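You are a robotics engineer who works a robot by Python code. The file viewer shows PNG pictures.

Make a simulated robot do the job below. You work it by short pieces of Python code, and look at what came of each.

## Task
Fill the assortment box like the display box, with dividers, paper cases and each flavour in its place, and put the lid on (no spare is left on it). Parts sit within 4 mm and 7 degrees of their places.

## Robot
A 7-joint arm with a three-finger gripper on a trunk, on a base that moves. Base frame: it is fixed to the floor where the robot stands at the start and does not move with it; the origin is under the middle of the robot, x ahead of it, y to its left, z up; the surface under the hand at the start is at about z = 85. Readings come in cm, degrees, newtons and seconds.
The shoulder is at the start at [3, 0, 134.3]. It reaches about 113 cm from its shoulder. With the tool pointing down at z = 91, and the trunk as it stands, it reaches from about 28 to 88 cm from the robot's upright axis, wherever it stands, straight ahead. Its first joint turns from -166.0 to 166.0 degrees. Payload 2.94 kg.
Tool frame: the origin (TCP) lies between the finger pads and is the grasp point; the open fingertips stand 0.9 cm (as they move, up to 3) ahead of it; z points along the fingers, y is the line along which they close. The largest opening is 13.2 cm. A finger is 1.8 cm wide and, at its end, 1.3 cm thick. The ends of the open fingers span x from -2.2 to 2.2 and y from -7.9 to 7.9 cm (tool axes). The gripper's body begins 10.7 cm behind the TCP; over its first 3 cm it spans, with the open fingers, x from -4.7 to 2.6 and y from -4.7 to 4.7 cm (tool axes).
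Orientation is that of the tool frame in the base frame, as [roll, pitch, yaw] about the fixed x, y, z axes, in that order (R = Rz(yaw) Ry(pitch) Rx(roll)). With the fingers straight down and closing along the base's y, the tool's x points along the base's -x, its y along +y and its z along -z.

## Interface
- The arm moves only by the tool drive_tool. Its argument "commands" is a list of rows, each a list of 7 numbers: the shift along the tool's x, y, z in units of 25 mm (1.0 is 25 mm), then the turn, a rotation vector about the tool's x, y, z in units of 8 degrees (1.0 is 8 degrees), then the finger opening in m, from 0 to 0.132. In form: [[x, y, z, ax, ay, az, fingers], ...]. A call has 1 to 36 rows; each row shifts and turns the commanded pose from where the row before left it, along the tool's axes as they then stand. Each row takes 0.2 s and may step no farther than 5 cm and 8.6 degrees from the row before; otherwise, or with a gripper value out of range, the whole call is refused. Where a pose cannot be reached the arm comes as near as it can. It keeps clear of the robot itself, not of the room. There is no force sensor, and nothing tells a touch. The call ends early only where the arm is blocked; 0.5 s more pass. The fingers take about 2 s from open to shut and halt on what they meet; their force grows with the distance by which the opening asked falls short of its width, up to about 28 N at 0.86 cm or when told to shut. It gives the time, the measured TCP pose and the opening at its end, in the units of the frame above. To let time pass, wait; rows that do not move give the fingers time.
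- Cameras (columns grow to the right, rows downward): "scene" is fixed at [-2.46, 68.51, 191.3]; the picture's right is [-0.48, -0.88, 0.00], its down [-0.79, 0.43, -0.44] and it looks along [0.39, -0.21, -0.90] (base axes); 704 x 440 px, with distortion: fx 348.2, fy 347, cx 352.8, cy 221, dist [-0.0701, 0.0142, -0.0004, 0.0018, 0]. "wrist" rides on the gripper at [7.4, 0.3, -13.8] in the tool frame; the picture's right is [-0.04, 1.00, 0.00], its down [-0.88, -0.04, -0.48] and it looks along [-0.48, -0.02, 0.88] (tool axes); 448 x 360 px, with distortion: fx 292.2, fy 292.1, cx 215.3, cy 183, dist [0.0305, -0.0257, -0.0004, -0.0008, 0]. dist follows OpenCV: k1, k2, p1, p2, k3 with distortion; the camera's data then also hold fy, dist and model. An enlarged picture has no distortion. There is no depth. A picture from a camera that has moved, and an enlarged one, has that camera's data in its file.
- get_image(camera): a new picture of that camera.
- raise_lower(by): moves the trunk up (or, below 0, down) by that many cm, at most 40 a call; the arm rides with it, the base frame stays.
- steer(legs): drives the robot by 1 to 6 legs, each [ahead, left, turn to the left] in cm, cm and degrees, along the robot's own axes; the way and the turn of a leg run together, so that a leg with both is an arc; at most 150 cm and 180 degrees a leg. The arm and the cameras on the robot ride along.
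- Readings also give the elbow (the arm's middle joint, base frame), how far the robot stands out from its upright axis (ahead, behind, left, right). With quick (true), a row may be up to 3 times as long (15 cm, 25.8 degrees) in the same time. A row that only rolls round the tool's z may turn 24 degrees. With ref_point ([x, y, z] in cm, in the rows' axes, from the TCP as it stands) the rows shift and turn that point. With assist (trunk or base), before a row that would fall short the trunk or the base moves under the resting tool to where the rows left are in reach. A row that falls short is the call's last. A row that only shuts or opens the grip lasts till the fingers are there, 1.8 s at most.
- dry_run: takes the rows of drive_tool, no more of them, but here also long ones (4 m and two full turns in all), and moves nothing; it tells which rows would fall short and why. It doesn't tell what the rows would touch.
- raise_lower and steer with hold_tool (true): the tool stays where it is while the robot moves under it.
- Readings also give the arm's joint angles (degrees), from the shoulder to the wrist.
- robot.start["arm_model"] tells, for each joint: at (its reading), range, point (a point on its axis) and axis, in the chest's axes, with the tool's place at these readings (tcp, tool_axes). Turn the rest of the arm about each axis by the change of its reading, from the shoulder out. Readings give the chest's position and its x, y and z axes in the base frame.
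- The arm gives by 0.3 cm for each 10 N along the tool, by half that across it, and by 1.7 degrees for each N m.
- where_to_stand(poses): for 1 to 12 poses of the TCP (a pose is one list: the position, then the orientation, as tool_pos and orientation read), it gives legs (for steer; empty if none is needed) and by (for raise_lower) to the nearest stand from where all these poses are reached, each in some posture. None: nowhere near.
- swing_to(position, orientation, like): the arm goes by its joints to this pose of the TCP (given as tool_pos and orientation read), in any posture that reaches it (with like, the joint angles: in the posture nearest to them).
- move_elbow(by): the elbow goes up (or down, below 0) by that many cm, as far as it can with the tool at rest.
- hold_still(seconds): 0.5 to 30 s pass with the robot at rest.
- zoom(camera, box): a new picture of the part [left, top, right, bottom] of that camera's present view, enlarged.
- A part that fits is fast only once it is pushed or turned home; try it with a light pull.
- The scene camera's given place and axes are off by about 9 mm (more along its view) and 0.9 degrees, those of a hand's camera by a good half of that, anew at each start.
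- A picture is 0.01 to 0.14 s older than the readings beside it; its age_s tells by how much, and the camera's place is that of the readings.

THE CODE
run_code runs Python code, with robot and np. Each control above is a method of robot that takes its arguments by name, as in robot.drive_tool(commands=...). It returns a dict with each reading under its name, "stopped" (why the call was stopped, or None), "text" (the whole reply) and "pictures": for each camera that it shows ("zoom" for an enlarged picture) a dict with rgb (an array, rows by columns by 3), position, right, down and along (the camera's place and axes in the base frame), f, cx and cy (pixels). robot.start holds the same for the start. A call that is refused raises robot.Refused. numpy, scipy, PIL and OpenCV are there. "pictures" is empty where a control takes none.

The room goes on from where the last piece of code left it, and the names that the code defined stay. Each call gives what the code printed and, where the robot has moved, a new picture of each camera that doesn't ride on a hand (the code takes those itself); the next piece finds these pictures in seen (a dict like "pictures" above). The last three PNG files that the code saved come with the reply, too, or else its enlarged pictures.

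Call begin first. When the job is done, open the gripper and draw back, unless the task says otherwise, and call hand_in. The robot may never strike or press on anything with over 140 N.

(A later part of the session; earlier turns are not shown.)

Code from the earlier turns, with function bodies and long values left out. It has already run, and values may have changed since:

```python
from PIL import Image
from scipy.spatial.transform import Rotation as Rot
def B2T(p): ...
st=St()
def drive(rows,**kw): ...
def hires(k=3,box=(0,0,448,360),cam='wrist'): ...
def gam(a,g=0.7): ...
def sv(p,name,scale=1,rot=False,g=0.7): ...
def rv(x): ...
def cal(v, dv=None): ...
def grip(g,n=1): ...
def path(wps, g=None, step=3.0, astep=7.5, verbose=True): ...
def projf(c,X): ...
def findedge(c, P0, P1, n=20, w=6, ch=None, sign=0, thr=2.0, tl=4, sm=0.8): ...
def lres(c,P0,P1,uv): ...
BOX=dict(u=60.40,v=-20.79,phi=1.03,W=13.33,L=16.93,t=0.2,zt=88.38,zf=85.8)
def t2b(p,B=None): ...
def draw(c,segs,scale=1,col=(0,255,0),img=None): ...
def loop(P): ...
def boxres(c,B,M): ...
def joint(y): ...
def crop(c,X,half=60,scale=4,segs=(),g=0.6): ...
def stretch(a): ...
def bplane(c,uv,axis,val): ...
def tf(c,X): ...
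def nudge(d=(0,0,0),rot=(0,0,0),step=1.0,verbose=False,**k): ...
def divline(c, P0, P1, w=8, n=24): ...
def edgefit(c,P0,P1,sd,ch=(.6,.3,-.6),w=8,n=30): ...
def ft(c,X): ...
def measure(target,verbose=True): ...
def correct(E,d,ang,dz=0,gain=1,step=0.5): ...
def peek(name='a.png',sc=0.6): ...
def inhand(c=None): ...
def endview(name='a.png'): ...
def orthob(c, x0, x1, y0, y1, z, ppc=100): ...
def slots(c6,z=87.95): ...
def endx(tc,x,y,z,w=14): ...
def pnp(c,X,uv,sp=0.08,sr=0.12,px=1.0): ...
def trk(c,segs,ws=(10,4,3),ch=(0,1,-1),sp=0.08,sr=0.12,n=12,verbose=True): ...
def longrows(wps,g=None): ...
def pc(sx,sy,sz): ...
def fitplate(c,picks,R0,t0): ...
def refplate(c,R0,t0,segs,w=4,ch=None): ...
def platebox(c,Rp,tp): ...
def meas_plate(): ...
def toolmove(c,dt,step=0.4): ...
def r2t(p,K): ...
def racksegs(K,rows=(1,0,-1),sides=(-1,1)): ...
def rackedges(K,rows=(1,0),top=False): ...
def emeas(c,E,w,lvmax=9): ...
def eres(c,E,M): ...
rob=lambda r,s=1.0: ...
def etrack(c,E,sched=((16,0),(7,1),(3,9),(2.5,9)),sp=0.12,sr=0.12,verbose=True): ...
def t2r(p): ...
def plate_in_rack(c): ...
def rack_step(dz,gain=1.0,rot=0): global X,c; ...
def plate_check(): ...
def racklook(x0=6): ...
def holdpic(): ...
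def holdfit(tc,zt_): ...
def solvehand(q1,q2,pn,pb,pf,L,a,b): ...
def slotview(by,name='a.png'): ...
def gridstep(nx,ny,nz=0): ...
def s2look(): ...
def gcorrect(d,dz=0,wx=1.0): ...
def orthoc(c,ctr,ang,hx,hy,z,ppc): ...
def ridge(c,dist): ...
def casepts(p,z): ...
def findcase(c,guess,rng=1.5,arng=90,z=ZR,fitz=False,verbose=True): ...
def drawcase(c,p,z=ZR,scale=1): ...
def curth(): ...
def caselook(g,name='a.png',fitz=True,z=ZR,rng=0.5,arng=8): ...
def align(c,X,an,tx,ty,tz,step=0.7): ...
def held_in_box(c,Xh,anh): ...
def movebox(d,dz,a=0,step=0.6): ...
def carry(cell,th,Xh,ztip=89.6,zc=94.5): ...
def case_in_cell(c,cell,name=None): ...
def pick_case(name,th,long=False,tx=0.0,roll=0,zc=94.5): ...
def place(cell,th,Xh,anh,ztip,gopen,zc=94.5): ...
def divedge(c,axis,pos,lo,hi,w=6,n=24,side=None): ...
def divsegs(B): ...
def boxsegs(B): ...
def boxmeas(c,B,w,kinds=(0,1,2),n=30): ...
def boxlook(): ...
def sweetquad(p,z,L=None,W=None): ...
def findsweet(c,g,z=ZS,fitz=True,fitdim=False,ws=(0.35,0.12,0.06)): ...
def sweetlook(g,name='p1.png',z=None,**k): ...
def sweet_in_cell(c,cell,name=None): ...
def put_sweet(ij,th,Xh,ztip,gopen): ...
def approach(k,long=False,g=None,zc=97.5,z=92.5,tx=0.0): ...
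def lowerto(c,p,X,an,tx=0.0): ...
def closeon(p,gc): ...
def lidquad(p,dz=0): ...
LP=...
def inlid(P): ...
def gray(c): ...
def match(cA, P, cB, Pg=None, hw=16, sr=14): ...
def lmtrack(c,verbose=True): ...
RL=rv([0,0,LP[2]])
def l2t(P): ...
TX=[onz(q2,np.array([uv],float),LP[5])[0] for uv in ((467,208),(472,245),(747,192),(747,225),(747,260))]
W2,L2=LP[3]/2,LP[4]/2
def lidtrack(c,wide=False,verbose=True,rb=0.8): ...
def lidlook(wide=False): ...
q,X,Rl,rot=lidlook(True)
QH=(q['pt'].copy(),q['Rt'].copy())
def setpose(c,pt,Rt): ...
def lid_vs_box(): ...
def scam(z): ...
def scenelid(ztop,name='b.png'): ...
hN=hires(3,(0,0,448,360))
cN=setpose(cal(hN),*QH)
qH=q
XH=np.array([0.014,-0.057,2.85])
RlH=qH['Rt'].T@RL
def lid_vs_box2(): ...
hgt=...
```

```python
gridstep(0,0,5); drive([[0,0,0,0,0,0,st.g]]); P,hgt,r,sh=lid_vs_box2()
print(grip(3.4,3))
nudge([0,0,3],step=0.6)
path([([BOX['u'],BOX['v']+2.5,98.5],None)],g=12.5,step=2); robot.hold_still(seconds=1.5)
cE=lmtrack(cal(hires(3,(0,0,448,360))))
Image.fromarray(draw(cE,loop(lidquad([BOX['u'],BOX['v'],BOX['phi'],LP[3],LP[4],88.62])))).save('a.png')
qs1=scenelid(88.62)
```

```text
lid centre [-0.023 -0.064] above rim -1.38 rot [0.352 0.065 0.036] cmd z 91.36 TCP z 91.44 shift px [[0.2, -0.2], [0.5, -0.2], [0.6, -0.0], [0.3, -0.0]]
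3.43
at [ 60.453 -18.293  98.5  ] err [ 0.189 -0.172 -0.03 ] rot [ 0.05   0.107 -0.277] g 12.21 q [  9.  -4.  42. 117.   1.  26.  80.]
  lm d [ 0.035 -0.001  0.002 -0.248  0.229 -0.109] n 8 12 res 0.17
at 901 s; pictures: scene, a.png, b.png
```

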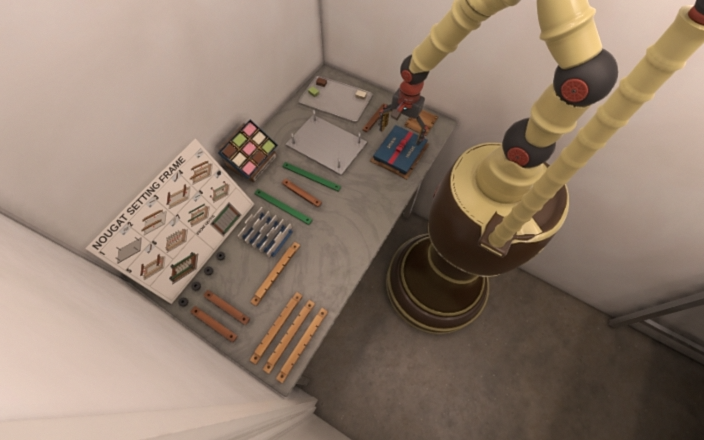

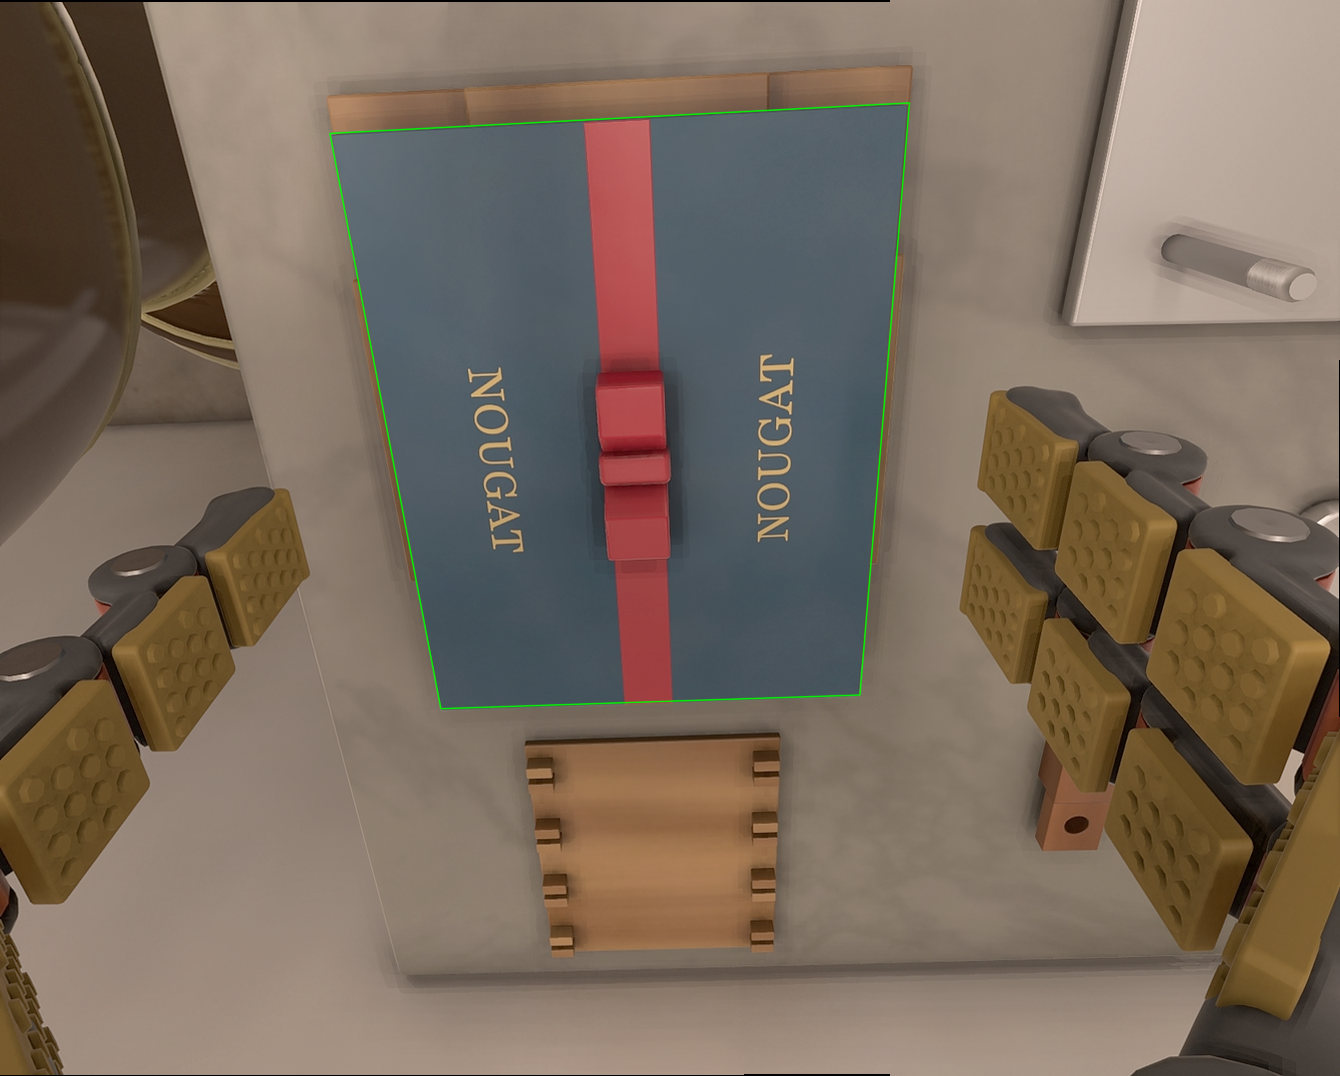

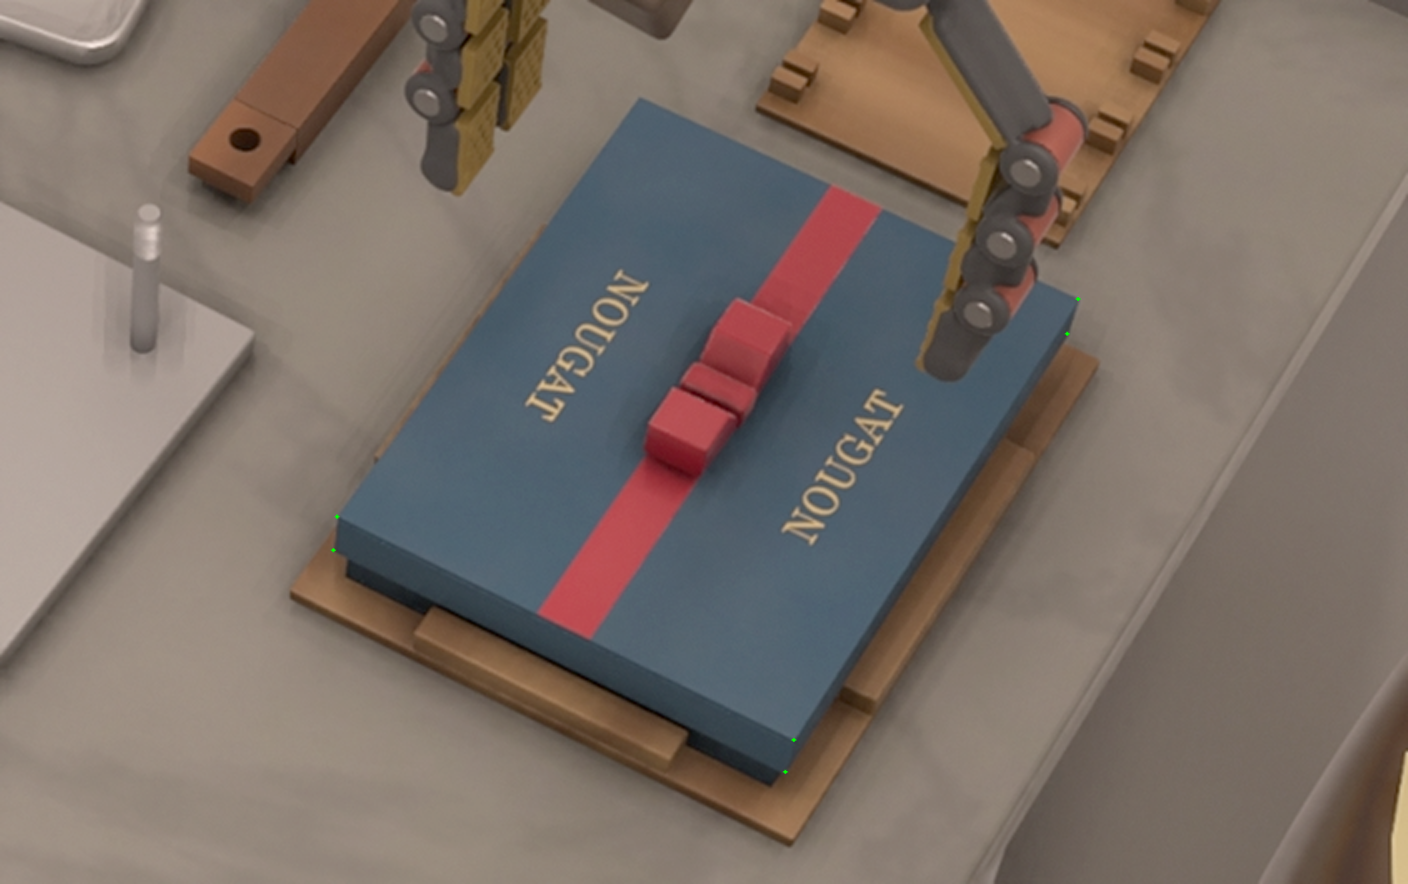

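```python
p0=B2T(st.p)
path([([p0[0],p0[1],108],None),([60,-30,112],None)],g=13.0,step=2.5); robot.hold_still(seconds=2)
now=robot.get_image(camera='scene')['pictures']['scene']['rgb']; was=robot.start['pictures']['scene']['rgb']
A=np.hstack([gam(was,0.8)[60:410,70:480],gam(now,0.8)[60:410,70:480]])
Image.fromarray(A).resize((1640,700),Image.LANCZOS).save('a.png')
sv(robot.zoom(camera='scene',box=[290,65,460,185])['pictures']['zoom'],'b.png',1.6)
```

```text
at [ 60. -30. 112.] err [-0.03  -0.189  0.02 ] rot [ 0.152  0.009 -0.278] g 13.03 q [ 26. -10.  31. 114.   1.  46.  63.]
at 906 s; pictures: scene, a.png, b.png
```

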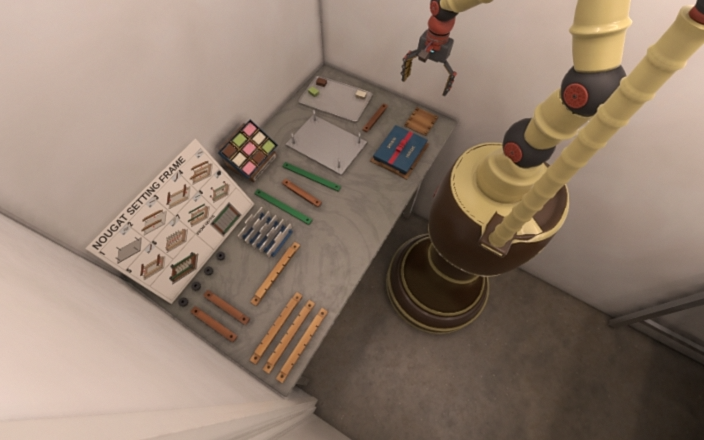

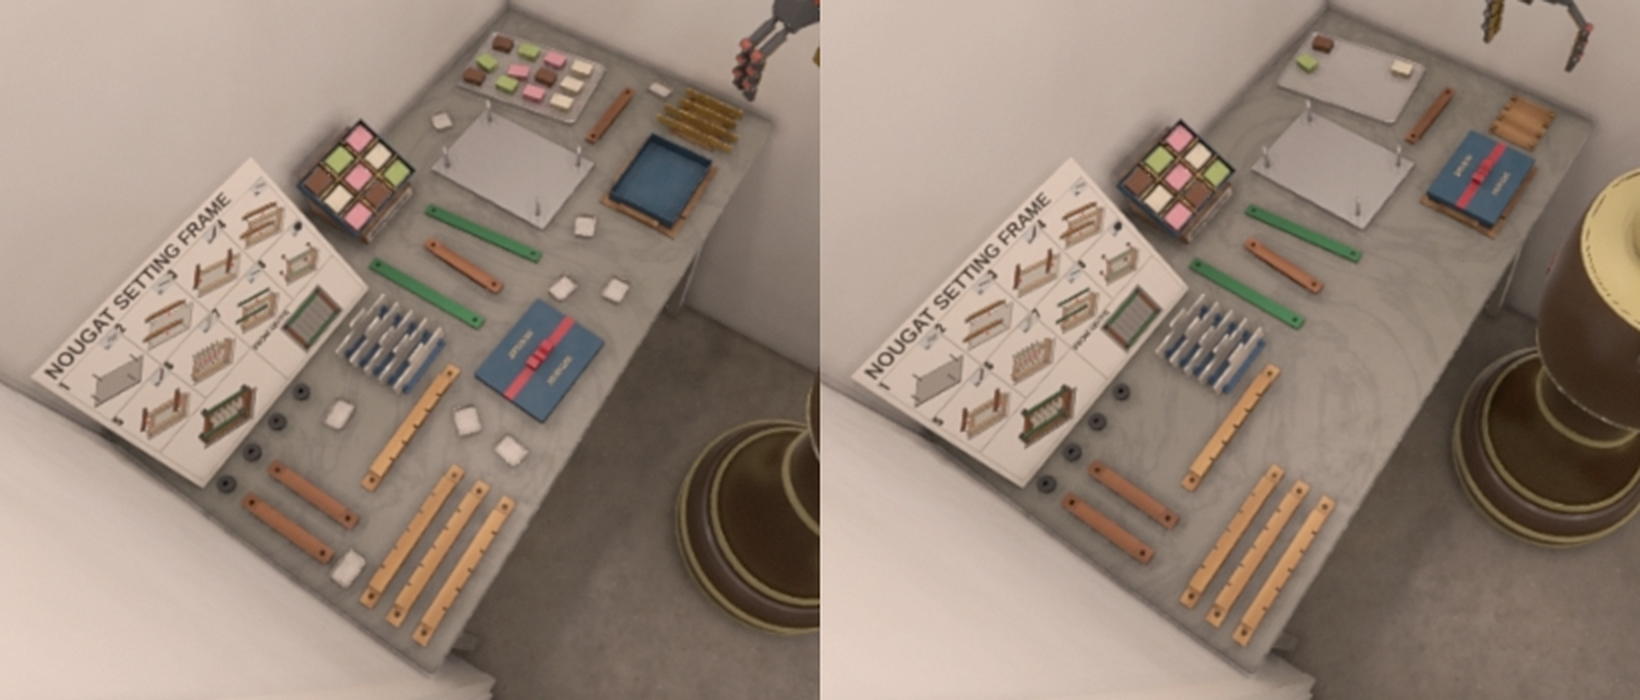

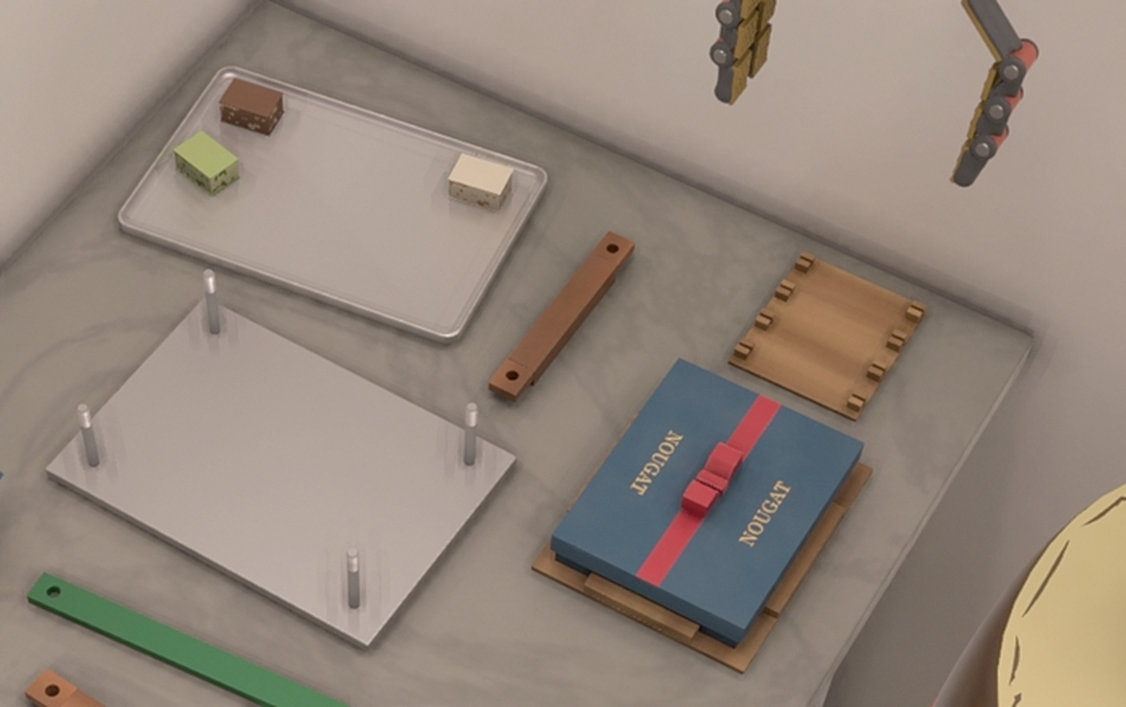

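Request:
hand_in()

```text
Handed in.
```

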